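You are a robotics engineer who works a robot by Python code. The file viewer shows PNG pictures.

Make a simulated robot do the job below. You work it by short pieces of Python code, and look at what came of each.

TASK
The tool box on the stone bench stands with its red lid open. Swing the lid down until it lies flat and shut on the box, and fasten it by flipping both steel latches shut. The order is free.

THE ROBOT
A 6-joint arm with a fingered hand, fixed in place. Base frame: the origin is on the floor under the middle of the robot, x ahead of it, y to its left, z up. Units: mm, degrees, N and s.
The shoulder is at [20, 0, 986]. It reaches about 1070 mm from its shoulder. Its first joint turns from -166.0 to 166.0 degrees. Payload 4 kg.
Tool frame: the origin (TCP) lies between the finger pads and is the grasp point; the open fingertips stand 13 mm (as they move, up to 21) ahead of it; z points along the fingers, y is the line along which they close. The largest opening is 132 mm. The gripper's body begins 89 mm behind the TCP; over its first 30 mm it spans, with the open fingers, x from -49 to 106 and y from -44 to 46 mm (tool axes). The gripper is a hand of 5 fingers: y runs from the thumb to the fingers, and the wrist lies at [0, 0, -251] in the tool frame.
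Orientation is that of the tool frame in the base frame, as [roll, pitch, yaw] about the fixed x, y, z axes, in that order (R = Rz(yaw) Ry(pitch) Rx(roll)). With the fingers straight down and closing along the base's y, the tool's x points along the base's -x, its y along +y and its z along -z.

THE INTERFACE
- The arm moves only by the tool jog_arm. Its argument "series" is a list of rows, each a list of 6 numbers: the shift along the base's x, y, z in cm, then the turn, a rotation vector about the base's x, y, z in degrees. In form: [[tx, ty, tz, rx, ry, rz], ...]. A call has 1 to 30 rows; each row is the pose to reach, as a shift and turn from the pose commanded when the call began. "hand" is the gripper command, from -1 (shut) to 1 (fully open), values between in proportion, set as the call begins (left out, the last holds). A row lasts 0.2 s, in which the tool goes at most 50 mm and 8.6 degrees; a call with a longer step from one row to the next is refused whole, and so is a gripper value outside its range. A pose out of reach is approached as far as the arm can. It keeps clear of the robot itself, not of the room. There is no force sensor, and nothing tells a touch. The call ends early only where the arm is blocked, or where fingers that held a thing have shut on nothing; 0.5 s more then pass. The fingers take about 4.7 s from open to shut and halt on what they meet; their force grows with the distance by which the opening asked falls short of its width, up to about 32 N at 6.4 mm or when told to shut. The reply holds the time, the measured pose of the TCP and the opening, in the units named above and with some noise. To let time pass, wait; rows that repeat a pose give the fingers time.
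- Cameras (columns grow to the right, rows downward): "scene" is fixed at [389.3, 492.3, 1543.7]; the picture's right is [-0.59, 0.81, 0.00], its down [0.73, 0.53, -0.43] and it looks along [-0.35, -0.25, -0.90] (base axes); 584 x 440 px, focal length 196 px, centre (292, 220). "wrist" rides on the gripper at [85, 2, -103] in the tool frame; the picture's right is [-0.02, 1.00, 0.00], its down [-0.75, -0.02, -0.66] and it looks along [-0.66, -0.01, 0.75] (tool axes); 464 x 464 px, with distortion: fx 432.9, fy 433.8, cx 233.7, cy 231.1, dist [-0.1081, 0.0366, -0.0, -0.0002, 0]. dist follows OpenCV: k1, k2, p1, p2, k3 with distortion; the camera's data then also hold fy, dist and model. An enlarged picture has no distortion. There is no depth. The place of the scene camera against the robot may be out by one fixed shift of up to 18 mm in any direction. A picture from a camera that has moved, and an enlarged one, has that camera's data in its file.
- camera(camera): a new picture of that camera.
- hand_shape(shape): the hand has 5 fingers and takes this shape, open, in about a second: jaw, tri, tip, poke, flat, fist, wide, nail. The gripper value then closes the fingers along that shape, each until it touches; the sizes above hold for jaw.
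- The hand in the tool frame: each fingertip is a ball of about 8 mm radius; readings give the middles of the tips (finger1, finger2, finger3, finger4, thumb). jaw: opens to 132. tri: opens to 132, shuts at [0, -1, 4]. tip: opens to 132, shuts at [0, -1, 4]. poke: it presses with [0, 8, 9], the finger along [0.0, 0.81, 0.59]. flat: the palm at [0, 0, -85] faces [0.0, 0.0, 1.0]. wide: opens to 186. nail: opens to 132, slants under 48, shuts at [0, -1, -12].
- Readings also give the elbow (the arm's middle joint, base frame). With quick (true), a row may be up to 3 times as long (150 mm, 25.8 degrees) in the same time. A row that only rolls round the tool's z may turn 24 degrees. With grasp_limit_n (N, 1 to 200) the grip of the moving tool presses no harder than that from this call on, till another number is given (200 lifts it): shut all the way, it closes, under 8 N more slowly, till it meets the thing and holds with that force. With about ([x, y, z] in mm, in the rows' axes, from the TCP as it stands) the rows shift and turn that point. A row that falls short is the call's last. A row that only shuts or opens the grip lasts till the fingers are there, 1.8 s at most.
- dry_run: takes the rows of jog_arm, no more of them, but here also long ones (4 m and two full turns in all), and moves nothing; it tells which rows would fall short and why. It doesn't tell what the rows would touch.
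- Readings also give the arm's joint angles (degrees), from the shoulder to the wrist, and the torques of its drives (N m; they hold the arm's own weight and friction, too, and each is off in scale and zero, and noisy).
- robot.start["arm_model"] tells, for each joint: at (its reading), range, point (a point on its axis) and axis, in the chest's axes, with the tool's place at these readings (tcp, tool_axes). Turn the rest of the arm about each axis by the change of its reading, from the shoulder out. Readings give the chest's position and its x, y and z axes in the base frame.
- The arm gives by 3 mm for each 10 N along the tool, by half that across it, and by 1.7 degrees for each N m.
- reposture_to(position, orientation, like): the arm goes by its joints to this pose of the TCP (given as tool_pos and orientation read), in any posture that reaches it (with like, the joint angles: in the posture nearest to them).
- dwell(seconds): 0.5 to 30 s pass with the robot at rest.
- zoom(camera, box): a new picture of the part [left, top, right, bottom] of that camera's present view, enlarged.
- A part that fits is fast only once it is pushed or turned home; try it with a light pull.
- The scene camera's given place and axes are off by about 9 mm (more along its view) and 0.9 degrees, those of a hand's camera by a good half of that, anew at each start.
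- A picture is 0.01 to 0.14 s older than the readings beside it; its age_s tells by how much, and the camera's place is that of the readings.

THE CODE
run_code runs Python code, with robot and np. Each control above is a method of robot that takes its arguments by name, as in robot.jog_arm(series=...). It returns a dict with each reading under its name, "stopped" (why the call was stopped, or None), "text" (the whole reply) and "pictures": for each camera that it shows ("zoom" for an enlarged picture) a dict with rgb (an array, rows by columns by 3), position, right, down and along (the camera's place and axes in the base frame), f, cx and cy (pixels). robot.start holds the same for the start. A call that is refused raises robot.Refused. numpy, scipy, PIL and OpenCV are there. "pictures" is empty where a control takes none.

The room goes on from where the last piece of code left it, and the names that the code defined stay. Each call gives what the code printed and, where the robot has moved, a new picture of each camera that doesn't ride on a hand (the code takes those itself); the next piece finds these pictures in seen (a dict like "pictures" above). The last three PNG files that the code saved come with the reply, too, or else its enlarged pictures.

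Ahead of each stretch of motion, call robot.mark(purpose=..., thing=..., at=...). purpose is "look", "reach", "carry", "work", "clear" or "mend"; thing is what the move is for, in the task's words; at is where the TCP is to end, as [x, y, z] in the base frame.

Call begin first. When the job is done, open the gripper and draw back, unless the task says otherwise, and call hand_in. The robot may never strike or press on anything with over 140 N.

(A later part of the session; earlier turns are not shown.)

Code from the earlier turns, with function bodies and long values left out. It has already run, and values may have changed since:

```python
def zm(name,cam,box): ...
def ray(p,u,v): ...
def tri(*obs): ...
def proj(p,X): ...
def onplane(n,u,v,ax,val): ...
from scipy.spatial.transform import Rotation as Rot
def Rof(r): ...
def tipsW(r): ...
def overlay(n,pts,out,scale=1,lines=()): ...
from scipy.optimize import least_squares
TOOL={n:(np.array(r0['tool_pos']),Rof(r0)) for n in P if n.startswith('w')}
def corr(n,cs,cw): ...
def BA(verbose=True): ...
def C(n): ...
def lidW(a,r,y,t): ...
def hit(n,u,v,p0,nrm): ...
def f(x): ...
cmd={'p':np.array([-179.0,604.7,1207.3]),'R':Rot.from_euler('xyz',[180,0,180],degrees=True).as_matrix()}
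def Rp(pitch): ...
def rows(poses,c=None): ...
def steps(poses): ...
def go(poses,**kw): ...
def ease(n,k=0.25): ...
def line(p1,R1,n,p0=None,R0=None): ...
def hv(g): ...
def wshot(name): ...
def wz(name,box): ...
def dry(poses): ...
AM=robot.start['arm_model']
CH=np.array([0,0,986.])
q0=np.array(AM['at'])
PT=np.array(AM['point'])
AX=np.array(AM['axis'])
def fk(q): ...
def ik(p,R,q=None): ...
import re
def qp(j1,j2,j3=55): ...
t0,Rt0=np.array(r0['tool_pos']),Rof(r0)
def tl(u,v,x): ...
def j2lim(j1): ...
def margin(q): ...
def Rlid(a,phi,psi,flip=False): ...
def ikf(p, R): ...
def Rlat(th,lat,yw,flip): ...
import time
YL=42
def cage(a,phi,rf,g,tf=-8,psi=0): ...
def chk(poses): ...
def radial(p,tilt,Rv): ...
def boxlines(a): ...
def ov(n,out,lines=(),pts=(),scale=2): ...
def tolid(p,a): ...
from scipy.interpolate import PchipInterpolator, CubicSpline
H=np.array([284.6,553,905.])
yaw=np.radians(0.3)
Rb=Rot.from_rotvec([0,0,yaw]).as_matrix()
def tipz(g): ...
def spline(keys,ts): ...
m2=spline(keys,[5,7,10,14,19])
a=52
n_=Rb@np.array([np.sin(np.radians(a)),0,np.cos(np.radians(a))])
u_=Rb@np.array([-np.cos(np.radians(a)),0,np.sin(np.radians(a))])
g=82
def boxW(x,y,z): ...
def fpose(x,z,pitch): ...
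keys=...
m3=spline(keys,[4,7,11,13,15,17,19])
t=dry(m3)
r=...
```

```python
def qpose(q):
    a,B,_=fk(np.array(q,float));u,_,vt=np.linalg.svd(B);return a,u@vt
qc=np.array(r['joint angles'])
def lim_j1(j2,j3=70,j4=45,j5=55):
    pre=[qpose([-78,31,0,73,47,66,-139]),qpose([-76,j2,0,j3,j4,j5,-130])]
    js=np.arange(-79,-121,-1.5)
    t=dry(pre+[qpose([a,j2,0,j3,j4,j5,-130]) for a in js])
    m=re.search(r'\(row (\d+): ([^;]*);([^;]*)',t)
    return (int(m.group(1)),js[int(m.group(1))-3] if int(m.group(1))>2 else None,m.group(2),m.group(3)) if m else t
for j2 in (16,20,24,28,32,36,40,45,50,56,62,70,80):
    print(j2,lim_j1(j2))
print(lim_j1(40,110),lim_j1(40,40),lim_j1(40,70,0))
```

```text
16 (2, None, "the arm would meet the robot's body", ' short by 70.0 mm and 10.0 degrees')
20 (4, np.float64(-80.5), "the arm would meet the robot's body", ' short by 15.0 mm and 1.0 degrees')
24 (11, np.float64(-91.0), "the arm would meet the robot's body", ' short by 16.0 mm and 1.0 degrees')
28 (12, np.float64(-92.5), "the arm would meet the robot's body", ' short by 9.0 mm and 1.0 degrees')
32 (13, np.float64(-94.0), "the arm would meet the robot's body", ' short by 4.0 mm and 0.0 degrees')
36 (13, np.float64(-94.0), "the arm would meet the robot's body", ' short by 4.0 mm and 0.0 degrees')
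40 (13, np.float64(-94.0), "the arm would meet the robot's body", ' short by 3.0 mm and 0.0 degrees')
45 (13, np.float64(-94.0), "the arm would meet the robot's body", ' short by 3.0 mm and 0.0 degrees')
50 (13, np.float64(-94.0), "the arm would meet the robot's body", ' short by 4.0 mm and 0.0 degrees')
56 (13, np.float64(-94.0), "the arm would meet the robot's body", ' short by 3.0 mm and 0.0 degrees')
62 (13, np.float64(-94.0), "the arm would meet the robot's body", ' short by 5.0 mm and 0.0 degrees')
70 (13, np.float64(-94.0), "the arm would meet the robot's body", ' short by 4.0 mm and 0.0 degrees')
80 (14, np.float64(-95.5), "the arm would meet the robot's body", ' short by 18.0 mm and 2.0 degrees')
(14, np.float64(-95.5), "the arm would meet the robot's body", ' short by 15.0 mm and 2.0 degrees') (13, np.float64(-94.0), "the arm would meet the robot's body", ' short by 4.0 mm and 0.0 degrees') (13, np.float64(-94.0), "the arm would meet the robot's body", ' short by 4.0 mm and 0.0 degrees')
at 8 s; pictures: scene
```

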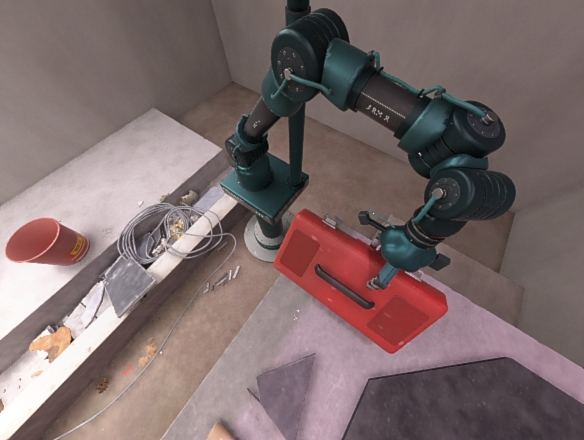

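```python
def tlw(n,u,v,x):
    t,R=TOOL[n]; return (R.T@(hit(n,u,v,t+R@[x,0,0],R[:,0])-t)).round(1)
print('g64 f1 J3',tlw('w2b',393,55,44.5),'f2 J3',tlw('w2b',348,202,21.5),'thumb J3',tlw('w2a',33,313,10))
print('g100 thumb J3',tlw('w1',7,225,10),'f2',tlw('w1',458,193,21.5))
t,R=TOOL['w2']
for nm,u,v,ax,val in (('thumb J2',462,178,0,10),('thumb J3',432,187,0,10)):
    print(nm,(R.T@(hit('s2a',u,v,t+R[:,ax]*val,R[:,ax])-t)).round(1))
for nm,u,v in (('cam',644,210),('other box',988,405),('other box end',1025,405),('box low',965,442)):
    print(nm,(R.T@(hit('s2',u/2,v/2,t,R[:,1])-t)).round(1))
print('other box (start)',[(Rt0.T@(hit('sh',u/2,v/2,t0,Rt0[:,1])-t0)).round(0) for u,v in((785,222),(797,182),(650,345))])
zm('s2p','scene',[220,0,400,200])
```

```text
g64 f1 J3 [ 44.5  50.1 -16.2] f2 J3 [ 21.5  51.1 -15.3] thumb J3 [ 10.  -46.1 -16.1]
g100 thumb J3 [ 10.  -62.3 -17.1] f2 [ 21.5  60.5 -18.6]
thumb J2 [ 10.  -65.3 -61.4]
thumb J3 [ 10.  -54.9 -34.4]
cam [  94.2    0.  -122.9]
other box [ -63.8   -0.  -124.3]
other box end [ -71.5    0.  -133.9]
box low [-71.9  -0.  -99.7]
other box (start) [array([ -74.,    0., -139.]), array([ -54.,    0., -138.]), array([ -70.,    0., -107.])]
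s2p (440, 584, 3) {'f': 430.6, 'cx': 252.4, 'cy': 484.0}
at 8 s; pictures: s2p.png
```

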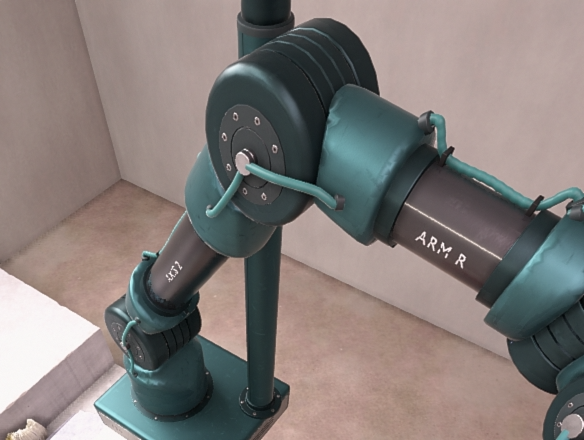

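```python
def chain(base,tip,ang,L,sgn):
    # 2D (y,z); ang = inward slant of last link; sgn=+1 fingers, -1 thumb
    base=np.array(base,float);tip=np.array(tip,float)
    J3=tip-L[2]*np.array([-sgn*np.sin(np.radians(ang)),np.cos(np.radians(ang))])
    e=J3-base;D=min(np.linalg.norm(e),L[0]+L[1]-1e-3);e/=np.linalg.norm(e)
    x=(L[0]**2-L[1]**2+D*D)/(2*D);h=np.sqrt(max(L[0]**2-x*x,0));J2=base+x*e+sgn*h*np.array([e[1],-e[0]])
    return np.vstack([np.linspace(base,J2,5)[:-1],np.linspace(J2,J3,5)[:-1],np.linspace(J3,tip,6)])
def handmodel(g):
    if g=='wide': f=chain((33,-90),(102,-13),-30,(47,34,24),1);t=chain((-33,-86),(-103,-15),-38,(44,34,22),-1)
    else:
        f=chain((33,-90),(g/2+8,5),np.interp(g,[0,30,64,100,132],[55,42,26,7,-6]),(47,34,24),1)
        t=chain((-33,-86),(-g/2-10,3.4),np.interp(g,[0,64,100,132],[52,18,2,-16]),(44,34,22),-1)
    S=[];G=[]
    for i,x in enumerate((35,12,-12,-35)):
        for k,p in enumerate(f):S.append([x,*p,10 if k<9 else 8.3]);G.append(i if k>=8 else 5)
    for k,p in enumerate(t):S.append([0,*p,12 if k<9 else 10]);G.append(4 if k>=8 else 6)
    for x in(-32,-10,10,32):
        for y in(-27,0,27):
            for z in(-104,-125):S.append([x,y,z,20]);G.append(7)
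    for s_ in([90,0,-110,22],[65,0,-110,14],[-65,0,-112,18]):S.append(s_);G.append(8)
    return np.array(S,float),np.array(G)
def sdbox(Q,lo,hi):
    lo=np.array(lo,float);hi=np.array(hi,float);d=np.abs(Q-(lo+hi)/2)-(hi-lo)/2
    return np.linalg.norm(np.maximum(d,0),axis=1)+np.minimum(d.max(1),0)
def inlid(W,a):
    a=np.radians(a);e=(W-H)@Rb;return np.stack([e@[-np.cos(a),0,np.sin(a)],e[:,1],e@[np.sin(a),0,np.cos(a)]],1)
def sds(W,a):
    Q=inlid(W,a);B=inlid(W,0);Qa=Q.copy();Qa[:,1]=abs(Q[:,1]);Ba=B.copy();Ba[:,1]=abs(B[:,1])
    return dict(wall=sdbox(Q,[206,-195,0],[209,195,50]),top=sdbox(Q,[4,-195,30],[206,195,53]),handle=sdbox(Q,[98,-86,53],[114,86,77]),
      keep=np.minimum(sdbox(Qa,[209,92,-11],[212,132,23]),sdbox(Qa,[209,96,12],[225,126,17])),
      box=np.minimum(sdbox(B,[4,-195,-125],[209,195,0]),sdbox(Ba,[209,89,-33],[212,135,1])),latch=sdbox(Ba,[209,94,-45],[265,129,-17]),bench=sdbox(B,[-300,-185,-170],[305,900,-125]))
def j2lim(j1): return np.interp(-j1,[60,70,76,80,86,91,92.5,94],[0,12,17.5,20.5,23,25,29,33])
def margin(q): return min(q[0]+93.6,(q[1]-j2lim(q[0]))/2,(84-abs(q[4]))/2,(115-abs(q[5]))/2,147-q[3],q[3]-2,172-abs(q[6]))
AXn=[AX[i]/max(np.linalg.norm(AX[i]),1e-9) for i in range(7)];KK=[np.array([[0,-a[2],a[1]],[a[2],0,-a[0]],[-a[1],a[0],0]]) for a in AXn]
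u,_,vt=np.linalg.svd(np.array(AM['tool_axes']).T);TA=u@vt;TC=np.array(AM['tcp']);IDX=[0,1,3,4,5,6]
def fkj(q):
    R_=np.eye(3);t=np.zeros(3);pp=[];aa=[]
    for i in IDX:
        pp.append(R_@PT[i]+t+CH);aa.append(R_@AXn[i]);th=np.radians(q[i]-q0[i]);K=KK[i]
        Ri=np.eye(3)+np.sin(th)*K+(1-np.cos(th))*K@K;t=t+R_@(PT[i]-Ri@PT[i]);R_=R_@Ri
    a=R_@TC+t+CH;aa=np.array(aa)
    return a,R_@TA,np.vstack([np.cross(aa,a-np.array(pp)).T,300*aa.T])
def iks(p,R,q):
    q=np.array(q,float)
    for it in range(40):
        a,B,J=fkj(q);e=np.r_[p-a,300*Rot.from_matrix(R@B.T).as_rotvec()]
        if np.linalg.norm(e)<0.05:break
        d=np.degrees(np.linalg.solve(J.T@J+1*np.eye(6),J.T@e));d*=min(1,15/np.abs(d).max());q[IDX]+=d
    return q,np.linalg.norm(e)
t_=time.time();res=[]
for yw in (-50,-35,-20,0,10,20,30,40,50):
  for lat in (-35,-30,-25,-20,-15,-10,0,10,20,30):
    for th in (10,14,18,21,24,27):
      R=Rlat(th,lat,yw,True)
      for g in (90,104,118,132):
        S_,G_=handmodel(g);tips=np.array([[x,g/2+8,5] for x in(35,12,-12,-35)])@R.T
        k=int(np.argmax(tips[:,0]));yk=(560,583,607,630)[k]
        ok=True;cl=99;mm=99
        for (x,z,a) in((69,914,3),(82,928,9.5)):
            p=np.array([x,yk,z])-tips[k];D=sds(p+S_[:,:3]@R.T,a)
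            c=min([(D[n]-S_[:,3]).min() for n in('top','handle','keep','latch')]+[(D['wall']-S_[:,3])[G_>=4].min(),(D['box']-S_[:,3]).min()+3]);cl=min(cl,c)
            if cl<0:ok=False;break
            m=max([(margin(q) if e<1 else -99,tuple(q.round(0))) for q,e in(iks(p,R,[-90,35,0,80,30,55,-130]),iks(p,R,[-90,55,0,45,-60,105,-60]))]);
            if x==69:qq=m[1]
            mm=min(mm,m[0])
            if mm<0.5:ok=False;break
        if ok:
            an=np.radians(np.interp(g,[0,30,64,100,132],[55,42,26,7,-6]));d=R@[0,-np.sin(an),np.cos(an)]
            res.append((round(np.degrees(np.arctan2(d[0],-d[2]))),'yw',yw,'lat',lat,'th',th,'g',g,'cl',round(float(cl),1),'m',round(float(mm),1),[int(v) for v in qq]))
for x in sorted(res,reverse=True)[:30]:print(x)
print(len(res),time.time()-t_)
```

```text
0 1.973283052444458
at 8 s; pictures: none, as the robot has not moved
```

```python
t_=time.time();res=[];HM={g:handmodel(g) for g in (0,20,40,64,80,100,118,132)}
for yw in range(-100,101,10):
  for lat in (-50,-40,-30,-20,-10,0,10,20,30,40):
    for th in (0,6,12,16,20,24):
      R=Rlat(th,lat,yw,True)
      for g in HM:
        S_,G_=HM[g];tips=np.array([[x,g/2+8,5] for x in(35,12,-12,-35)])@R.T
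        an=np.radians(np.interp(g,[0,30,64,100,132],[55,42,26,7,-6]));d=R@[0,-np.sin(an),np.cos(an)];sl=np.degrees(np.arctan2(d[0],-d[2]))
        if sl<10:continue
        k=int(np.argmax(tips[:,0]));yk=(560,583,607,630)[k]
        ok=True;cl=99;mm=99
        for (x,z,a) in((69,914,3),(82,928,11)):
            p=np.array([x,yk,z])-tips[k];D=sds(p+S_[:,:3]@R.T,a)
            c=min([(D[n]-S_[:,3]).min() for n in('top','handle','keep','latch')]+[(D['wall']-S_[:,3])[G_>=4].min(),(D['box']-S_[:,3]).min()+3]);cl=min(cl,c)
            if cl<-6:ok=False;break
            m=max([(margin(q) if e<1 else -99,tuple(q.round(0))) for q,e in(iks(p,R,[-90,35,0,80,30,55,-130-yw]),iks(p,R,[-90,55,0,45,-60,105,-60-yw]))]);
            if x==69:qq=m[1]
            mm=min(mm,m[0])
            if mm<0:ok=False;break
        if ok: res.append((round(sl),'yw',yw,'lat',lat,'th',th,'g',g,'cl',round(float(cl),1),'m',round(float(mm),1),[int(v) for v in qq]))
for x in sorted(res,reverse=True)[:40]:print(x)
print(len(res),time.time()-t_)
```

```text
(91, 'yw', -50, 'lat', 30, 'th', 20, 'g', 0, 'cl', -1.8, 'm', 0.7, [-89, 59, 0, 48, -53, 113, 20])
(91, 'yw', -60, 'lat', 30, 'th', 20, 'g', 0, 'cl', -4.9, 'm', 0.6, [-89, 60, 0, 47, -52, 113, 29])
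(90, 'yw', -40, 'lat', 30, 'th', 20, 'g', 0, 'cl', -2.6, 'm', 0.7, [-88, 58, 0, 49, -54, 113, 10])
(87, 'yw', -50, 'lat', 30, 'th', 16, 'g', 0, 'cl', -2.7, 'm', 2.0, [-88, 58, 0, 49, -49, 110, 14])
(87, 'yw', -60, 'lat', 30, 'th', 16, 'g', 0, 'cl', -5.3, 'm', 2.0, [-88, 58, 0, 49, -48, 110, 23])
(86, 'yw', -40, 'lat', 30, 'th', 16, 'g', 0, 'cl', -5.1, 'm', 2.0, [-87, 57, 0, 50, -50, 110, 4])
(83, 'yw', -50, 'lat', 30, 'th', 12, 'g', 0, 'cl', -5.2, 'm', 3.3, [-87, 56, 0, 51, -44, 107, 6])
(78, 'yw', -50, 'lat', 20, 'th', 20, 'g', 0, 'cl', -2.7, 'm', 0.1, [-88, 58, 0, 50, -84, 110, 48])
(78, 'yw', -60, 'lat', 20, 'th', 24, 'g', 0, 'cl', -4.3, 'm', 0.6, [-89, 59, 0, 49, -83, 113, 60])
(75, 'yw', -50, 'lat', 30, 'th', 20, 'g', 20, 'cl', -4.0, 'm', 0.8, [-88, 58, 0, 50, -55, 112, 21])
(74, 'yw', -50, 'lat', 20, 'th', 16, 'g', 0, 'cl', -3.4, 'm', 0.5, [-86, 57, 0, 50, -83, 106, 45])
(74, 'yw', -60, 'lat', 20, 'th', 20, 'g', 0, 'cl', -5.1, 'm', 0.8, [-88, 59, 0, 49, -82, 110, 57])
(72, 'yw', -60, 'lat', 30, 'th', 20, 'g', 20, 'cl', -6.0, 'm', 0.8, [-89, 58, 0, 49, -54, 112, 31])
(71, 'yw', -50, 'lat', 30, 'th', 16, 'g', 20, 'cl', -4.7, 'm', 2.1, [-87, 57, 0, 51, -51, 110, 15])
(70, 'yw', -50, 'lat', 20, 'th', 12, 'g', 0, 'cl', -4.8, 'm', 1.1, [-85, 57, 0, 51, -82, 103, 41])
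(70, 'yw', -60, 'lat', 20, 'th', 16, 'g', 0, 'cl', -5.8, 'm', 1.2, [-87, 58, 0, 50, -82, 106, 53])
(49, 'yw', 60, 'lat', 30, 'th', 24, 'g', 0, 'cl', -2.8, 'm', 0.7, [-89, 60, 0, 53, -70, 113, -71])
(49, 'yw', 60, 'lat', -10, 'th', 6, 'g', 0, 'cl', -0.5, 'm', 0.3, [-92, 27, 0, 104, 8, 39, -155])
(45, 'yw', 60, 'lat', 30, 'th', 20, 'g', 0, 'cl', -4.5, 'm', 2.1, [-88, 59, 0, 54, -68, 110, -75])
(43, 'yw', 60, 'lat', -10, 'th', 0, 'g', 0, 'cl', -2.2, 'm', 1.5, [-88, 27, 0, 104, -1, 39, -152])
(41, 'yw', 70, 'lat', 30, 'th', 24, 'g', 0, 'cl', 1.5, 'm', 0.8, [-89, 60, 0, 55, -71, 113, -79])
(41, 'yw', 60, 'lat', 0, 'th', 6, 'g', 0, 'cl', -0.2, 'm', 1.8, [-92, 32, 0, 95, 10, 53, -156])
(39, 'yw', 70, 'lat', 30, 'th', 24, 'g', 20, 'cl', -5.7, 'm', 0.6, [-89, 61, 0, 52, -69, 113, -82])
(38, 'yw', 60, 'lat', -10, 'th', 6, 'g', 20, 'cl', -5.5, 'm', 1.3, [-91, 28, 0, 102, 8, 40, -155])
(37, 'yw', 70, 'lat', 30, 'th', 20, 'g', 0, 'cl', 3.1, 'm', 2.3, [-88, 59, 0, 55, -69, 110, -84])
(37, 'yw', 60, 'lat', 10, 'th', 6, 'g', 0, 'cl', -2.0, 'm', 1.5, [-92, 38, 0, 86, 14, 66, -160])
(37, 'yw', -60, 'lat', -10, 'th', 6, 'g', 0, 'cl', -5.6, 'm', 1.9, [-92, 30, 0, 100, 8, 39, -35])
(36, 'yw', 70, 'lat', 40, 'th', 20, 'g', 0, 'cl', -2.2, 'm', 0.0, [-89, 61, 0, 53, -43, 114, -107])
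(35, 'yw', 70, 'lat', 30, 'th', 20, 'g', 20, 'cl', -5.8, 'm', 2.0, [-88, 60, 0, 53, -67, 110, -86])
(35, 'yw', 60, 'lat', 0, 'th', 0, 'g', 0, 'cl', -2.3, 'm', 3.9, [-88, 32, 0, 95, 0, 53, -153])
(34, 'yw', -60, 'lat', -20, 'th', 6, 'g', 0, 'cl', -4.5, 'm', 0.8, [-91, 27, 0, 109, 7, 24, -34])
(33, 'yw', 80, 'lat', 30, 'th', 24, 'g', 0, 'cl', 3.9, 'm', 1.0, [-89, 59, 0, 56, -72, 112, -88])
(33, 'yw', 70, 'lat', 30, 'th', 16, 'g', 0, 'cl', 1.5, 'm', 3.7, [-87, 58, 0, 56, -67, 107, -88])
(33, 'yw', 70, 'lat', -10, 'th', 0, 'g', 0, 'cl', -5.4, 'm', 1.2, [-88, 27, 0, 105, 0, 39, -162])
(32, 'yw', 70, 'lat', 0, 'th', 6, 'g', 0, 'cl', -2.6, 'm', 1.4, [-92, 32, 0, 96, 10, 52, -166])
(31, 'yw', 80, 'lat', 30, 'th', 24, 'g', 20, 'cl', 2.3, 'm', 0.8, [-89, 60, 0, 54, -70, 113, -91])
(31, 'yw', 60, 'lat', 10, 'th', 0, 'g', 0, 'cl', -4.0, 'm', 5.5, [-88, 37, 0, 86, 1, 67, -153])
(30, 'yw', 80, 'lat', 30, 'th', 24, 'g', 40, 'cl', -5.7, 'm', 0.5, [-89, 61, 0, 51, -67, 113, -93])
(29, 'yw', 80, 'lat', 30, 'th', 20, 'g', 0, 'cl', 2.3, 'm', 2.4, [-88, 58, 0, 56, -71, 109, -92])
(29, 'yw', 70, 'lat', 30, 'th', 12, 'g', 0, 'cl', -1.9, 'm', 5.1, [-86, 57, 0, 57, -64, 104, -94])
124 13.418736219406128
at 8 s; pictures: none, as the robot has not moved
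```

```python
t_=time.time();res=[];HM={g:handmodel(g) for g in (80,90,100,110,120,132)}
for yk in (560,590,620):
 res=[]
 for yw in range(10,81,10):
  for lat in (-45,-40,-35,-30,-25,-20,-15,-10):
    for th in (8,12,15,18,21,24):
      R=Rlat(th,lat,yw,True)
      for g in HM:
        S_,G_=HM[g];tips=np.array([[x,g/2+8,5] for x in(35,12,-12,-35)])@R.T
        an=np.radians(np.interp(g,[0,30,64,100,132],[55,42,26,7,-6]));d=R@[0,-np.sin(an),np.cos(an)];sl=np.degrees(np.arctan2(d[0],-d[2]))
        p=np.array([69,yk,914])-tips[0];D=sds(p+S_[:,:3]@R.T,3)
        cc={n:(D[n]-S_[:,3]).min() for n in('top','handle','keep','latch','box')};n=min(cc,key=cc.get);cl=cc[n]
        if cl<-12:continue
        q,e=iks(p,R,[-90,35,0,80,30,55,-130-yw]);mm=margin(q)
        if mm>0.5: res.append((round(float(cl),1),n,round(float((D['top']-S_[:,3])[G_>=4].min()),1),'sl',round(sl),'yw',yw,'lat',lat,'th',th,'g',g,'m',round(float(mm),1),[int(v) for v in q.round()]))
 print('yk',yk)
 for x in sorted(res,key=lambda x:-(min(x[0],2)+x[4]*0.5))[:10]:print(x)
print(time.time()-t_)
```

```text
yk 560
(1.8, 'top', 1.8, 'sl', 13, 'yw', 30, 'lat', -15, 'th', 18, 'g', 132, 'm', 0.5, [-92, 29, 0, 99, 22, 35, -136])
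(0.0, 'top', 0.0, 'sl', 14, 'yw', 30, 'lat', -20, 'th', 15, 'g', 120, 'm', 0.7, [-90, 26, 0, 104, 16, 28, -133])
(2.8, 'box', 2.9, 'sl', 10, 'yw', 30, 'lat', -20, 'th', 15, 'g', 132, 'm', 0.9, [-90, 26, 0, 103, 16, 29, -134])
(2.8, 'box', 4.7, 'sl', 10, 'yw', 40, 'lat', -20, 'th', 15, 'g', 132, 'm', 0.7, [-91, 27, 0, 102, 17, 29, -143])
(-4.3, 'top', -4.3, 'sl', 18, 'yw', 30, 'lat', -20, 'th', 15, 'g', 110, 'm', 0.6, [-91, 26, 0, 105, 16, 28, -133])
(-1.9, 'keep', 1.7, 'sl', 13, 'yw', 70, 'lat', -15, 'th', 8, 'g', 90, 'm', 0.6, [-92, 28, 0, 101, 10, 35, -167])
(0.8, 'top', 0.8, 'sl', 7, 'yw', 40, 'lat', -20, 'th', 12, 'g', 132, 'm', 1.3, [-89, 27, 0, 102, 13, 30, -142])
(-1.2, 'top', -1.2, 'sl', 11, 'yw', 70, 'lat', -15, 'th', 8, 'g', 100, 'm', 1.0, [-92, 29, 0, 100, 10, 36, -167])
(0.0, 'top', 0.0, 'sl', 7, 'yw', 40, 'lat', -25, 'th', 8, 'g', 120, 'm', 0.5, [-86, 24, 0, 107, 6, 23, -139])
(-0.5, 'top', -0.5, 'sl', 8, 'yw', 50, 'lat', -20, 'th', 12, 'g', 132, 'm', 1.2, [-91, 27, 0, 101, 13, 30, -151])
yk 590
(2.7, 'box', 2.9, 'sl', 18, 'yw', 30, 'lat', -25, 'th', 15, 'g', 110, 'm', 1.1, [-90, 27, 0, 104, 15, 23, -132])
(2.7, 'box', 8.9, 'sl', 17, 'yw', 20, 'lat', -25, 'th', 18, 'g', 120, 'm', 0.8, [-91, 27, 0, 104, 18, 22, -124])
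(2.7, 'box', 3.9, 'sl', 17, 'yw', 20, 'lat', -20, 'th', 18, 'g', 120, 'm', 1.7, [-91, 29, 0, 100, 20, 29, -126])
(2.7, 'box', 4.4, 'sl', 17, 'yw', 30, 'lat', -20, 'th', 18, 'g', 120, 'm', 0.5, [-92, 30, 0, 98, 21, 30, -135])
(-0.5, 'top', -0.5, 'sl', 21, 'yw', 20, 'lat', -20, 'th', 18, 'g', 110, 'm', 1.0, [-92, 29, 0, 100, 20, 29, -125])
(0.5, 'top', 0.5, 'sl', 18, 'yw', 20, 'lat', -25, 'th', 15, 'g', 110, 'm', 1.0, [-89, 26, 0, 105, 14, 22, -123])
(2.7, 'box', 7.1, 'sl', 15, 'yw', 20, 'lat', -15, 'th', 21, 'g', 132, 'm', 0.7, [-93, 32, 0, 94, 26, 36, -129])
(2.7, 'box', 5.9, 'sl', 15, 'yw', 30, 'lat', -30, 'th', 12, 'g', 110, 'm', 0.5, [-88, 25, 0, 108, 10, 16, -131])
(2.7, 'box', 6.1, 'sl', 15, 'yw', 70, 'lat', -20, 'th', 8, 'g', 80, 'm', 0.8, [-92, 29, 0, 101, 9, 30, -166])
(-1.8, 'top', -1.8, 'sl', 22, 'yw', 30, 'lat', -25, 'th', 15, 'g', 100, 'm', 1.0, [-91, 27, 0, 104, 15, 23, -132])
yk 620
(0.1, 'top', 0.1, 'sl', 36, 'yw', 30, 'lat', -35, 'th', 15, 'g', 80, 'm', 0.6, [-91, 26, 0, 109, 13, 9, -130])
(1.9, 'top', 1.9, 'sl', 30, 'yw', 20, 'lat', -35, 'th', 15, 'g', 90, 'm', 0.8, [-89, 26, 0, 109, 12, 9, -121])
(2.7, 'box', 5.6, 'sl', 29, 'yw', 30, 'lat', -35, 'th', 15, 'g', 90, 'm', 0.7, [-91, 26, 0, 108, 13, 9, -131])
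(2.7, 'box', 2.7, 'sl', 29, 'yw', 40, 'lat', -40, 'th', 8, 'g', 80, 'm', 0.7, [-87, 25, 0, 112, 4, 2, -138])
(-0.4, 'top', -0.4, 'sl', 33, 'yw', 30, 'lat', -45, 'th', 8, 'g', 80, 'm', 0.6, [-85, 24, 0, 117, 2, -6, -129])
(2.6, 'top', 2.6, 'sl', 28, 'yw', 20, 'lat', -40, 'th', 12, 'g', 90, 'm', 0.6, [-87, 25, 0, 113, 7, 1, -121])
(-1.9, 'top', -1.9, 'sl', 35, 'yw', 20, 'lat', -40, 'th', 12, 'g', 80, 'm', 0.5, [-87, 25, 0, 114, 7, 1, -120])
(-2.9, 'top', -2.9, 'sl', 36, 'yw', 20, 'lat', -35, 'th', 15, 'g', 80, 'm', 0.7, [-90, 26, 0, 109, 12, 8, -121])
(2.7, 'box', 10.8, 'sl', 26, 'yw', 20, 'lat', -35, 'th', 18, 'g', 100, 'm', 0.6, [-91, 26, 0, 109, 15, 9, -123])
(2.7, 'box', 5.8, 'sl', 26, 'yw', 20, 'lat', -30, 'th', 18, 'g', 100, 'm', 1.0, [-91, 28, 0, 104, 17, 16, -123])
8.104801416397095
at 8 s; pictures: none, as the robot has not moved
```

```python
qnow,_=iks(cmd['p'],cmd['R'],qc)
def plan_lid(g,yend,mreq=1.3,show=True):
    S_,G_=handmodel(g)
    knots=[(42,196),(33,198),(24,201),(16,203),(9.5,206),(3,None)]
    tipL=np.array([[x,g/2+8,5] for x in(35,12,-12,-35)])
    def terms(q,a,rr):
        p,R,_=fkj(q);D=sds(p+S_[:,:3]@R.T,a);D={n:D[n]-S_[:,3] for n in D};F=p+tipL@R.T;return p,R,D,F
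    def res(x):
        Q=np.zeros((len(knots),7));Q[:,IDX]=x.reshape(-1,6);o=[];Y=[560]
        for q,(a,rr) in zip(Q,knots):
            p,R,D,F=terms(q,a,rr);Y.append(F[0,1])
            if rr: o+=[D['wall'][G_<4].min(),0.7*(inlid(F,a)[0,0]-rr)]
            else: o+=[F[0,0]-69,F[0,2]-913.5,0.15*(F[0,1]-yend)]
            for n in('top','handle','keep','latch'):o.append(min(D[n].min()-3.5,0))
            o+=[min(D['wall'][G_>=4].min()-2,0),min(D['box'].min()-2.5,0)]
            o+=[8*min(q[0]+93.6-mreq,0),4*min(q[1]-j2lim(q[0])-2*mreq,0)]
        A=np.vstack([qnow,Q]);o+=list(0.12*np.diff(A,2,axis=0).ravel())+list(0.05*np.diff(A,axis=0).ravel())+list(0.03*np.diff(Y))
        return np.array(o)
    x0=np.linspace(qnow,[-91,28,0,106,15,14,-130],len(knots)+1)[1:,IDX].ravel()
    s=least_squares(res,x0,max_nfev=60);Q=np.zeros((len(knots),7));Q[:,IDX]=s.x.reshape(-1,6)
    print('g',g,'cost',round(s.cost,1))
    for q,(a,rr) in zip(Q,knots):
        p,R,D,F=terms(q,a,rr);e=Rot.from_matrix(R@Rlat(0,0,0,True).T).as_euler('zxy',degrees=True)
        print(' a',a,q[IDX].round(1),'yw,lat,th',(e*[1,-1,-1]).round(0),'F1',F[0].round(0),'r',inlid(F,a)[:,0].round(0),'wall',[round(float(D['wall'][G_==k].min()),1) for k in range(4)],{n:round(float(D[n].min()),1) for n in('top','handle','keep','box')})
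    return Q
np.set_printoptions(suppress=True,linewidth=200)
t_=time.time()
QQ={g:plan_lid(g,610) for g in (84,94,104)}
print(time.time()-t_)
```

```text
g 84 cost 1042.6
 a 42 [ -88.7   32.7   76.3   49.7   66.5 -128.9] yw,lat,th [-9.  4. 18.] F1 [ 123.  558. 1019.] r [197. 194. 191. 188.] wall [10.4, 6.9, 3.4, 0.4] {'top': 5.4, 'handle': 19.4, 'keep': 4.5, 'box': 105.0}
 a 33 [ -88.4   29.5   84.7   45.5   61.7 -122.6] yw,lat,th [-10.   4.  20.] F1 [ 131.  533. 1005.] r [184. 180. 176. 173.] wall [-9.8, -6.2, -2.4, 1.3] {'top': -3.2, 'handle': -0.5, 'keep': 27.8, 'box': 91.2}
 a 24 [ -84.8   29.2   87.2   25.3   55.6 -112.7] yw,lat,th [-5. -4. 14.] F1 [122. 569. 982.] r [179. 179. 178. 177.] wall [-2.8, -2.1, -1.4, -0.8] {'top': -11.7, 'handle': -11.5, 'keep': 2.7, 'box': 68.2}
 a 16 [ -91.    27.9   93.3   28.5   45.7 -110.4] yw,lat,th [-3. -9. 20.] F1 [ 88. 576. 963.] r [205. 206. 207. 208.] wall [-8.4, -8.5, -9.6, -8.9] {'top': 4.0, 'handle': 0.3, 'keep': -8.2, 'box': 49.7}
 a 9.5 [ -90.4   28.5  101.2   17.6   29.6 -120.4] yw,lat,th [ 16. -19.  16.] F1 [ 77. 588. 913.] r [206. 215. 224. 233.] wall [5.2, 11.1, 15.5, 20.1] {'top': -19.5, 'handle': 16.0, 'keep': 11.2, 'box': -0.1}
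 a 3 [ -91.    27.3  106.3   12.8   11.  -132. ] yw,lat,th [ 32. -34.  15.] F1 [ 68. 628. 914.] r [216. 231. 247. 261.] wall [-0.7, 13.8, 29.3, 44.2] {'top': 1.5, 'handle': 41.6, 'keep': 2.0, 'box': 3.1}
g 94 cost 83.5
 a 42 [ -84.6   31.6   76.9   39.5   70.9 -133.9] yw,lat,th [ 1.  5. 12.] F1 [ 128.  542. 1024.] r [196. 195. 193. 192.] wall [0.1, -0.0, 0.3, 1.0] {'top': 9.8, 'handle': 4.9, 'keep': 20.9, 'box': 105.1}
 a 33 [ -84.7   30.2   79.8   32.9   65.4 -127.2] yw,lat,th [ 1.  0. 13.] F1 [ 127.  556. 1017.] r [193. 193. 194. 194.] wall [-8.0, -7.9, -7.9, -8.0] {'top': 1.7, 'handle': 2.0, 'keep': 8.2, 'box': 102.5}
 a 24 [ -83.1   24.4   84.6   20.9   59.1 -128.8] yw,lat,th [12. -9. 12.] F1 [ 126.  556. 1043.] r [201. 207. 213. 219.] wall [4.2, 3.2, 3.8, 6.6] {'top': 0.1, 'handle': 43.7, 'keep': 35.7, 'box': 129.6}
 a 16 [ -84.3   24.7   87.8   14.1   48.6 -123.8] yw,lat,th [ 14. -17.  11.] F1 [ 105.  593. 1020.] r [204. 212. 220. 228.] wall [3.3, 6.5, 12.6, 19.9] {'top': 0.1, 'handle': 40.4, 'keep': 37.7, 'box': 107.0}
 a 9.5 [ -85.9   25.5   91.3   11.3   35.  -124.3] yw,lat,th [ 18. -26.  12.] F1 [  91.  634. 1000.] r [206. 216. 227. 237.] wall [3.2, 10.9, 22.0, 33.4] {'top': 0.2, 'handle': 66.9, 'keep': 31.5, 'box': 86.4}
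 a 3 [ -90.6   27.3  105.1   13.9   14.9 -129. ] yw,lat,th [ 28. -31.  15.] F1 [ 69. 619. 914.] r [215. 229. 243. 256.] wall [-1.5, 11.4, 25.5, 38.9] {'top': 3.1, 'handle': 41.7, 'keep': 5.9, 'box': 2.5}
g 104 cost 100.3
 a 42 [ -87.4   31.3   78.    44.8   64.8 -130.6] yw,lat,th [-4.  2. 17.] F1 [ 124.  556. 1020.] r [196. 195. 193. 192.] wall [4.8, 3.2, 1.6, 0.0] {'top': 22.0, 'handle': 11.1, 'keep': 7.1, 'box': 105.8}
 a 33 [ -86.5   30.5   80.7   37.5   63.3 -120.7] yw,lat,th [-8.  0. 16.] F1 [ 116.  564. 1008.] r [197. 195. 193. 191.] wall [-8.5, -9.0, -9.0, -8.9] {'top': 3.7, 'handle': 3.6, 'keep': 0.4, 'box': 94.8}
 a 24 [ -83.5   25.9   81.9   27.1   60.5 -115.2] yw,lat,th [-8. -7. 14.] F1 [ 124.  576. 1044.] r [203. 202. 202. 201.] wall [3.5, 7.6, 11.9, 16.0] {'top': 0.1, 'handle': 54.8, 'keep': 43.1, 'box': 130.3}
 a 16 [ -85.6   25.4   87.    19.8   46.9 -117.1] yw,lat,th [  3. -17.  15.] F1 [ 105.  608. 1020.] r [204. 209. 213. 218.] wall [3.3, 8.3, 14.2, 20.3] {'top': 0.2, 'handle': 49.8, 'keep': 37.5, 'box': 107.0}
 a 9.5 [ -91.6   28.9   98.7   20.6   24.9 -123.1] yw,lat,th [ 17. -25.  20.] F1 [ 75. 622. 927.] r [209. 220. 230. 241.] wall [-0.1, 5.3, 13.4, 23.5] {'top': 2.8, 'handle': 33.4, 'keep': -0.3, 'box': 13.3}
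 a 3 [ -91.    27.5  104.    16.    17.7 -127. ] yw,lat,th [ 24. -29.  17.] F1 [ 69. 613. 914.] r [215. 228. 241. 253.] wall [-1.2, 10.5, 23.4, 35.7] {'top': 6.2, 'handle': 36.3, 'keep': 7.5, 'box': 2.3}
6.443336009979248
at 8 s; pictures: none, as the robot has not moved
```

```python
HM={g:handmodel(g) for g in (64,76,84,88,92,96,100,104,112)}
def place(R,g,a,rb,y1):
    S_,G_=HM[g];L=inlid(H+S_[:,:3]@R.T,a);tp=inlid(H+np.array([[x,g/2+8,5] for x in(35,12,-12,-35)])@R.T,a)
    r0_=rb-tp[:,0].min();y0=y1-H[1]-tp[0,1]
    m=G_<4;rr=L[m,0]+r0_;dr=np.maximum(np.maximum(rr-209,206-rr),0);ok=dr<S_[m,3]
    t0_=-(L[m,2][ok]+np.sqrt(S_[m,3][ok]**2-dr[ok]**2)).max()
    return lidW(a,r0_,y0,t0_)
def clear(p,R,g,a):
    S_,G_=HM[g];D=sds(p+S_[:,:3]@R.T,a);c={n:float((D[n]-S_[:,3]).min()) for n in('top','handle','keep','latch','box')};c['wall']=float((D['wall']-S_[:,3])[G_>=4].min())+1.5;return c
t_=time.time()
for a,rb in ((33,202),(24,204),(16,206),(9.5,208),(6,211)):
  for y1 in (560,585,610):
    res=[]
    for yw in (0,10,20,30,40,50):
      for lat in (0,-6,-12,-18,-24,-28,-32,-36):
        for th in (10,14,17,20,23,26):
          R=Rlat(th,lat,yw,True)
          for g in (76,88,100,112):
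            p=place(R,g,a,rb,y1);c=clear(p,R,g,a);n=min(c,key=c.get)
            if c[n]<-6:continue
            q,e=iks(p,R,[-90,30,0,90,25,45,-125-yw*.5]);mm=margin(q)
            if mm>0: res.append((round(min(c[n]/3,mm/1.2),2),n,round(c[n],1),'m',round(float(mm),1),'yw',yw,'lat',lat,'th',th,'g',g,[int(v) for v in q[:2].round()]))
    print('a',a,'y',y1,len(res))
    for x in sorted(res,reverse=True)[:4]:print('   ',*x)
print(time.time()-t_)
```

```text
a 33 y 560 123
    2.63 top 7.9 m 3.9 yw 10 lat 0 th 17 g 100 [-89, 32]
    2.34 handle 7.0 m 2.9 yw 10 lat 0 th 20 g 112 [-91, 33]
    2.23 keep 6.7 m 3.3 yw 0 lat 0 th 20 g 112 [-90, 31]
    2.23 keep 6.7 m 3.2 yw 0 lat 0 th 20 g 100 [-90, 31]
a 33 y 585 145
    3.1 wall 9.3 m 4.0 yw 20 lat -6 th 17 g 112 [-89, 32]
    2.47 top 7.4 m 4.3 yw 20 lat -6 th 14 g 112 [-87, 32]
    2.2 wall 10.3 m 2.6 yw 20 lat -6 th 20 g 112 [-91, 33]
    2.14 top 6.4 m 3.3 yw 20 lat 0 th 17 g 112 [-90, 38]
a 33 y 610 233
    2.55 top 7.6 m 4.0 yw 30 lat -12 th 17 g 112 [-90, 32]
    2.06 wall 7.2 m 2.5 yw 30 lat -18 th 14 g 112 [-87, 28]
    1.91 top 5.7 m 4.5 yw 20 lat -12 th 10 g 112 [-84, 31]
    1.89 wall 5.7 m 2.9 yw 20 lat -18 th 10 g 112 [-83, 28]
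a 24 y 560 36
    1.17 top 4.1 m 1.4 yw 20 lat -6 th 20 g 112 [-92, 30]
    1.09 top 4.1 m 1.3 yw 10 lat -6 th 20 g 100 [-91, 29]
    0.73 top 5.4 m 0.9 yw 20 lat -12 th 17 g 112 [-89, 26]
    0.33 top 3.4 m 0.4 yw 10 lat -12 th 17 g 100 [-89, 25]
a 24 y 585 65
    1.81 top 5.4 m 2.4 yw 20 lat -12 th 17 g 112 [-90, 29]
    1.37 wall 8.6 m 1.6 yw 20 lat -12 th 20 g 112 [-91, 29]
    1.3 top 4.1 m 1.6 yw 20 lat -6 th 20 g 112 [-92, 33]
    0.95 top 5.0 m 1.1 yw 20 lat -18 th 14 g 112 [-87, 26]
a 24 y 610 147
    1.89 top 5.7 m 2.4 yw 30 lat -18 th 17 g 112 [-90, 30]
    1.85 keep 6.2 m 2.2 yw 20 lat -18 th 17 g 112 [-89, 29]
    1.81 top 5.4 m 3.9 yw 20 lat -12 th 17 g 112 [-90, 32]
    1.71 keep 5.7 m 2.1 yw 20 lat -12 th 20 g 112 [-92, 33]
a 16 y 560 1
    -1.28 top -3.8 m 0.1 yw 30 lat -18 th 17 g 112 [-91, 25]
a 16 y 585 16
    0.25 top 1.5 m 0.3 yw 10 lat -18 th 20 g 100 [-91, 26]
    0.16 top 5.4 m 0.2 yw 20 lat -18 th 20 g 112 [-92, 27]
    0.13 top 1.7 m 0.2 yw 30 lat -24 th 17 g 112 [-91, 25]
    0.03 top 4.2 m 0.0 yw 20 lat -24 th 17 g 112 [-89, 24]
a 16 y 610 85
    1.33 top 5.4 m 1.6 yw 20 lat -18 th 20 g 112 [-92, 30]
    1.16 top 4.2 m 1.4 yw 20 lat -24 th 17 g 112 [-89, 27]
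    0.93 keep 2.8 m 1.2 yw 10 lat -24 th 17 g 112 [-88, 26]
    0.68 keep 2.6 m 0.8 yw 10 lat -24 th 20 g 112 [-90, 26]
a 9.5 y 560 0
a 9.5 y 585 3
    -0.59 top -1.8 m 0.1 yw 30 lat -28 th 17 g 112 [-91, 25]
    -0.78 top -2.3 m 0.0 yw 20 lat -28 th 17 g 112 [-89, 24]
    -1.25 top -3.8 m 0.3 yw 20 lat -18 th 20 g 112 [-92, 29]
a 9.5 y 610 47
    0.68 top 3.0 m 0.8 yw 20 lat -24 th 20 g 112 [-92, 29]
    0.57 wall 2.9 m 0.7 yw 30 lat -32 th 17 g 112 [-90, 26]
    0.56 top 1.8 m 0.7 yw 20 lat -32 th 17 g 112 [-89, 26]
    0.38 wall 1.1 m 0.5 yw 30 lat -36 th 14 g 112 [-88, 25]
a 6 y 560 0
a 6 y 585 9
    -0.29 box -0.9 m 0.2 yw 20 lat -28 th 17 g 112 [-90, 25]
    -0.32 box -0.9 m 0.2 yw 30 lat -28 th 17 g 112 [-91, 25]
    -1.35 top -4.0 m 0.6 yw 30 lat -24 th 17 g 112 [-91, 27]
    -1.57 top -4.7 m 0.9 yw 20 lat -24 th 17 g 112 [-90, 26]
a 6 y 610 55
    0.29 box 1.6 m 0.3 yw 30 lat -32 th 17 g 100 [-91, 26]
    0.28 box 0.8 m 0.7 yw 20 lat -24 th 20 g 112 [-92, 29]
    0.22 box 0.8 m 0.3 yw 20 lat -28 th 20 g 112 [-92, 28]
    0.11 top 0.3 m 0.6 yw 20 lat -32 th 17 g 100 [-90, 26]
12.346858024597168
at 8 s; pictures: none, as the robot has not moved
```

```python
def plan2(g,mreq=1.2):
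    HM[g]=handmodel(g)
    knots=[(43,199),(34,202),(25,204),(17,206),(10.5,208),(6,211),(3,215)]
    x0=np.array([[5,0,17,565],[11,-3,17.5,578],[17,-10,18,595],[21,-18,18.5,610],[24,-24,18.5,620],[25,-27,17.5,623],[26,-28,17,624]],float)
    def ev(v,a,rb):
        R=Rlat(v[2],v[1],v[0],True);p=place(R,g,a,rb,v[3])
        if a<4:
            F=p+R@[35,g/2+8,5];p=p+[0,0,912.5-F[2]]
        q,e=iks(p,R,[-90,30,0,90,25,45,-128]);return p,R,q,clear(p,R,g,a)
    def res(x):
        V=x.reshape(-1,4);o=[]
        for v,(a,rb) in zip(V,knots):
            p,R,q,c=ev(v,a,rb)
            o+=[min(c[n]-4,0) for n in('top','handle','keep','latch','wall')]+[min(c['box']-2,0)]
            o+=[8*min(q[0]+93.6-mreq,0),4*min(q[1]-j2lim(q[0])-2*mreq,0)]
        A=np.vstack([[0,0,17,560],V,V[-1]])*[1,1,1,.4]
        o+=list(0.15*np.diff(A,2,axis=0).ravel())+list(0.08*np.diff(A,axis=0).ravel())
        return np.array(o)
    s=least_squares(res,x0.ravel(),diff_step=None,jac=lambda x:np.array([(res(x+0.2*e)-res(x-0.2*e))/0.4 for e in np.eye(len(x))]).T,max_nfev=15)
    print('g',g,'cost',round(s.cost,2));K=[]
    for v,(a,rb) in zip(s.x.reshape(-1,4),knots):
        p,R,q,c=ev(v,a,rb);K.append((p,R));print(' a',a,v.round(1),q[IDX].round(1),'F1',(p+R@[35,g/2+8,5]).round(1),'Th',(p+R@[0,-g/2-10,3]).round(0),{n:round(c[n],1) for n in c})
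    return K
t_=time.time();KS={g:plan2(g) for g in (102,110)};print(time.time()-t_)
for g in KS:
    m3=spline(KS[g],[4,7,10,13,16,18,21]);print(steps(m3),dry(m3))
```

```text
g 102 cost 4.6
 a 43 [  6.8  -1.3  17.  564.7] [ -87.2   31.4   75.8   42.6   64.5 -140. ] F1 [ 129.8  563.9 1030.9] Th [ 239.  613. 1068.] {'top': 24.5, 'handle': 21.7, 'keep': 3.9, 'latch': 141.3, 'box': 116.6, 'wall': 10.8}
 a 34 [ 12.8  -4.9  17.3 578.2] [ -88.9   31.2   80.    34.5   58.8 -136.2] F1 [ 109.   577.2 1006.1] Th [ 211.  638. 1045.] {'top': 12.1, 'handle': 14.9, 'keep': 4.1, 'latch': 111.8, 'box': 92.8, 'wall': 11.2}
 a 25 [ 16.9 -12.   17.8 594.9] [ -90.1   29.8   86.9   26.4   47.6 -131.1] F1 [ 93.  593.9 977.3] Th [ 187.  661. 1025.] {'top': 4.3, 'handle': 22.9, 'keep': 4.1, 'latch': 86.0, 'box': 64.0, 'wall': 9.8}
 a 17 [ 19.6 -21.7  18.8 609.4] [ -91.    27.7   96.    21.2   32.  -127.7] F1 [ 82.7 608.3 950.3] Th [ 169.  676. 1010.] {'top': 3.9, 'handle': 36.4, 'keep': 8.1, 'latch': 61.3, 'box': 37.0, 'wall': 8.0}
 a 10.5 [ 22.3 -28.9  18.5 618.2] [ -91.    27.   102.5   17.6   19.6 -126.9] F1 [ 76.9 617.2 927.7] Th [157. 685. 996.] {'top': 3.1, 'handle': 39.8, 'keep': 3.5, 'latch': 39.4, 'box': 14.4, 'wall': 6.2}
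 a 6 [ 24.1 -32.   18.  623.3] [ -91.    27.4  105.1   16.2   13.9 -127.3] F1 [ 73.1 622.2 914.7] Th [149. 690. 987.] {'top': 3.8, 'handle': 42.2, 'keep': 4.4, 'latch': 26.5, 'box': 1.6, 'wall': 6.7}
 a 3 [ 25.5 -30.1  16.9 623.8] [ -91.1   28.3  103.1   15.9   17.  -128.2] F1 [ 69.2 622.7 912.5] Th [145. 694. 981.] {'top': 5.6, 'handle': 43.2, 'keep': 3.9, 'latch': 23.6, 'box': 1.3, 'wall': 9.3}
g 110 cost 3.16
 a 43 [  6.7  -2.1  17.2 564.8] [ -86.8   30.9   76.5   41.3   63.6 -139.1] F1 [ 129.2  564.  1030.3] Th [ 245.  614. 1070.] {'top': 25.9, 'handle': 21.8, 'keep': 3.9, 'latch': 141.3, 'box': 116.8, 'wall': 10.0}
 a 34 [ 12.4  -5.7  17.6 578.2] [ -88.6   30.7   80.7   33.8   57.7 -135.4] F1 [ 108.5  577.3 1005.4] Th [ 218.  639. 1049.] {'top': 18.6, 'handle': 11.5, 'keep': 4.0, 'latch': 112.1, 'box': 92.1, 'wall': 10.2}
 a 25 [ 16.9 -11.5  18.1 594.6] [ -90.    30.2   86.2   27.2   48.2 -131.9] F1 [ 92.6 593.6 976.4] Th [ 194.  663. 1027.] {'top': 8.9, 'handle': 20.9, 'keep': 4.8, 'latch': 84.8, 'box': 63.1, 'wall': 8.7}
 a 17 [ 20.1 -18.7  18.7 608.4] [ -90.9   29.3   92.7   22.6   36.4 -129.6] F1 [ 82.4 607.4 949.2] Th [ 176.  680. 1009.] {'top': 4.6, 'handle': 35.9, 'keep': 7.5, 'latch': 59.3, 'box': 35.9, 'wall': 6.9}
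 a 10.5 [ 21.8 -25.   19.4 616.5] [ -91.5   28.6   98.9   20.1   25.1 -128. ] F1 [ 76.7 615.4 926.7] Th [164. 688. 995.] {'top': 3.9, 'handle': 38.8, 'keep': 3.9, 'latch': 37.4, 'box': 13.4, 'wall': 5.7}
 a 6 [ 22.8 -27.6  19.2 622.3] [ -91.7   29.1  100.9   19.    20.4 -127.5] F1 [ 73.  621.2 913.9] Th [158. 693. 986.] {'top': 3.9, 'handle': 41.4, 'keep': 3.6, 'latch': 24.4, 'box': 0.9, 'wall': 6.3}
 a 3 [ 24.2 -28.7  18.  623.2] [ -91.4   28.8  101.7   17.5   19.1 -128. ] F1 [ 69.2 622.  912.5] Th [153. 696. 984.] {'top': 9.2, 'handle': 44.2, 'keep': 4.0, 'latch': 23.3, 'box': 1.3, 'wall': 8.5}
7.2632482051849365
(np.float64(14.258518065610714), np.float64(3.626549160042139)) would fall short: row 15, 16, 17, 18 (row 15: the arm would meet the robot's body; short by 8.0 mm and 3.0 degrees; another posture of the arm reaches the last pose)
(np.float64(14.238895592137315), np.float64(2.7337658360185872)) every row is in reach
at 8 s; pictures: scene
```

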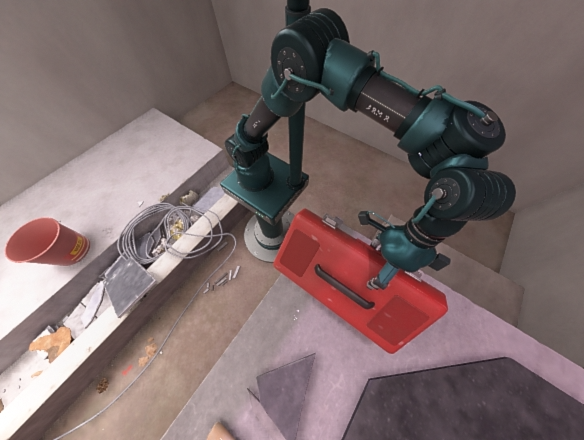

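```python
for j2 in (26,27,28,29,30,31):
    pre=[qpose([-84,31,0,73,47,66,-139]),qpose([-84,j2,0,100,19,22,-128])]
    js=np.arange(-88,-95,-.3);t=dry(pre+[qpose([a,j2,0,100,19,22,-128]) for a in js]);m=re.search(r'\(row (\d+)',t);print(j2,js[int(m.group(1))-3].round(1))
g=110;K=KS[g]
m3=spline(K[:4],[5,8,11,15]);t=dry(m3);print(steps(m3),t)
if t.startswith('every'):
    robot.mark(purpose='work',thing='red lid of the tool box',at=[round(float(v)) for v in K[-1][0]])
    r=go(m3,hand=hv(g))
    wshot('w3');zm('s3','scene',[250,170,450,370]);print(tipsW(r))
    ov('w3','o1.png',boxlines(17),tipsW(r));ov('s3','o2.png',boxlines(17),tipsW(r))
```

```text
26 -90.4
27 -91.0
28 -92.2
29 -93.7
30 -94.0
31 -94.0
(np.float64(14.470230735394285), np.float64(2.624388938720715)) every row is in reach
time_s: 12.0
tool_pos: [117.6, 656.8, 983.7]
orientation: [-155.4, 10.0, -64.5]
finger_gap: 111.1
shape: jaw
fingertips: [[35.6, 63.6, 4.5], [11.6, 62.5, 3.9], [-12.4, 62.3, 6.4], [-35.6, 61.7, 5.8], [0.5, -66.1, 2.8]]
joint angles: [-91.1, 29.3, 0.0, 93.1, 22.8, 35.9, -129.2]
joint torques: [-0.07, -27.52, -0.23, -12.76, 1.47, -1.04, 0.0]
elbow: [17.1, 258.5, 1364.2]
joints allow a turn about the tool's z of: [300.0, -40.0]
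chest position: [-0.1, -1.4, 985.8]
chest axes: [[1.0, 0.0, 0.0], [0.0, 1.0, 0.0], [0.0, 0.0, 1.0]]
stopped None err [-2.  -0.9 -1.6] [ 0.15 -0.16 -0.21]
s3 (440, 584, 3) {'f': 430.6, 'cx': 164.4, 'cy': 110.0}
[[  79.90484757  605.85807712  947.41548573]
 [  70.4818591   627.35680743  952.57124786]
 [  61.24631159  649.5592978   954.58223851]
 [  51.73660804  670.18383393  959.39410383]
 [ 174.97657566  678.81764423 1008.20412022]]
at 12 s; pictures: scene, s3.png, o1.png, o2.png
```

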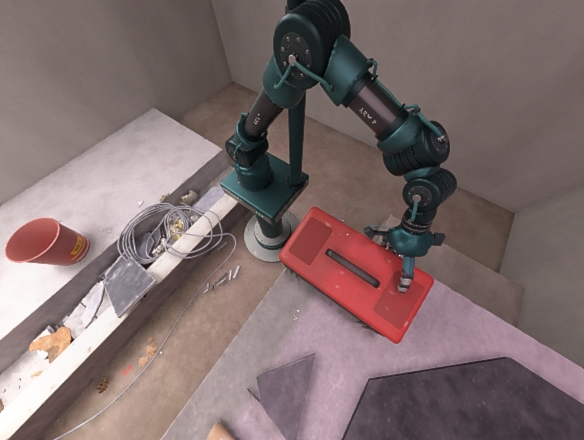

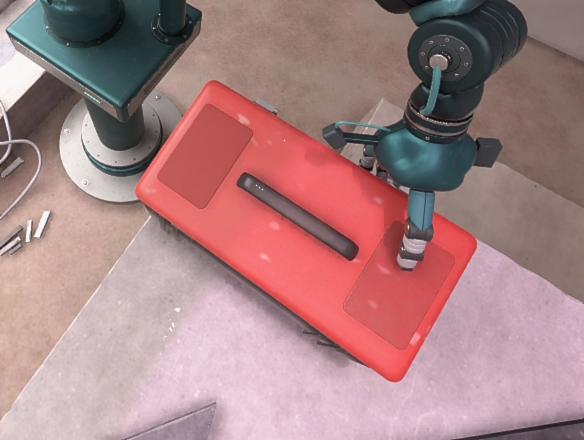

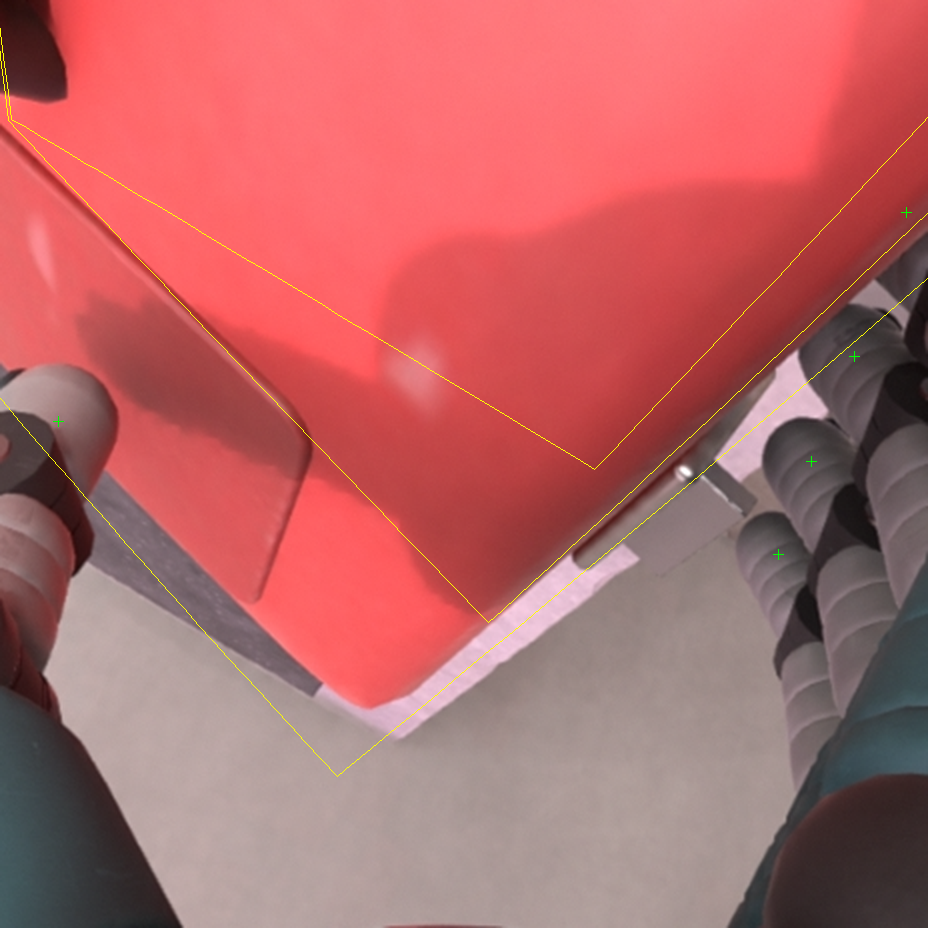

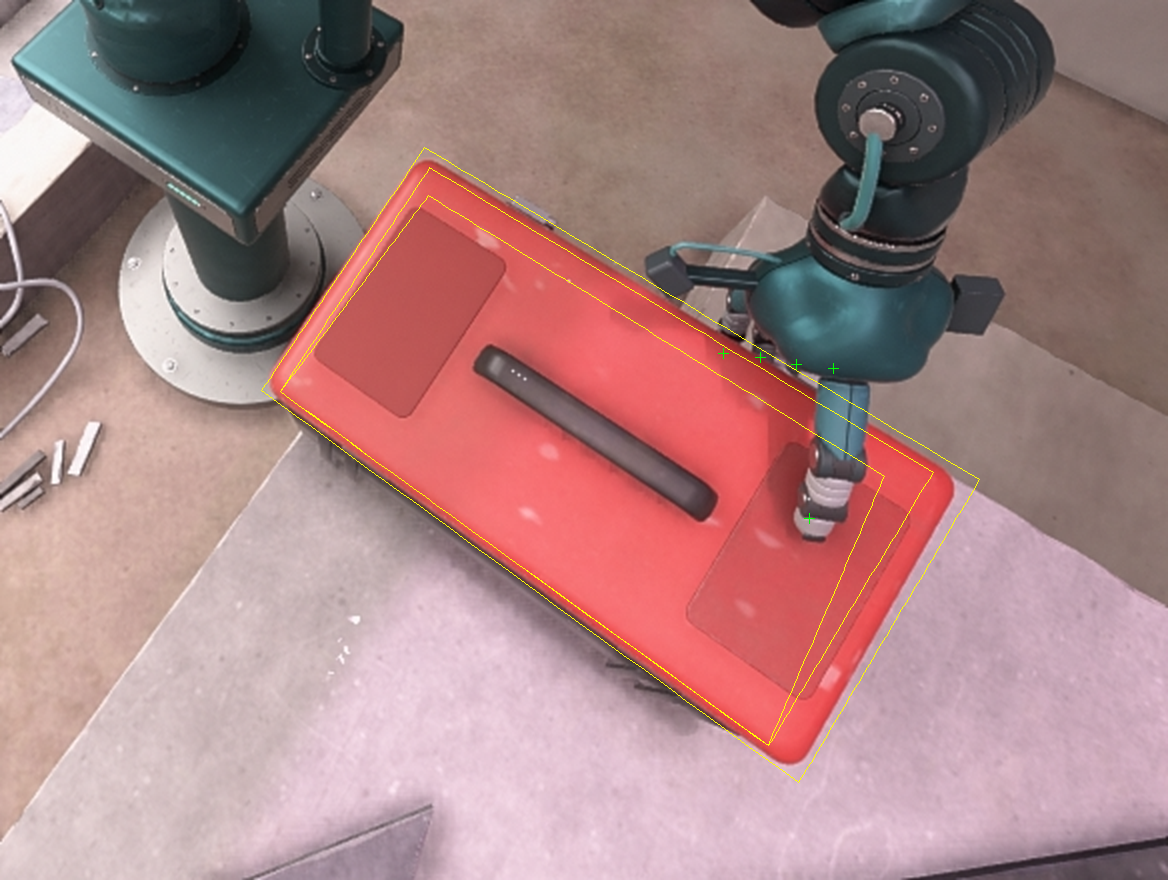

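```python
wz('w3a',[280,100,464,300])
for yy in (95,97,99):
    q_=hit('w3',744/2,512/2,boxW(0,H[1]+yy,0),Rb[:,1]);e=tolid(q_,0);rad=np.hypot(e[0],e[2]);print(yy,q_.round(1),rad.round(1),(np.degrees(np.arctan2(e[2],e[0])-np.arctan2(16.5,224.6))).round(1))
ov('w3a','o1.png',boxlines(15),tipsW(r))
```

```text
w3a (464, 464, 3) {'f': 970.5, 'cx': -88.4, 'cy': 304.7}
95 [ 72.  646.9 975.2] 223.4 14.1
97 [ 71.  648.9 973.5] 223.8 13.6
99 [ 70.1 650.9 971.8] 224.2 13.1
at 12 s; pictures: w3a.png, o1.png
```

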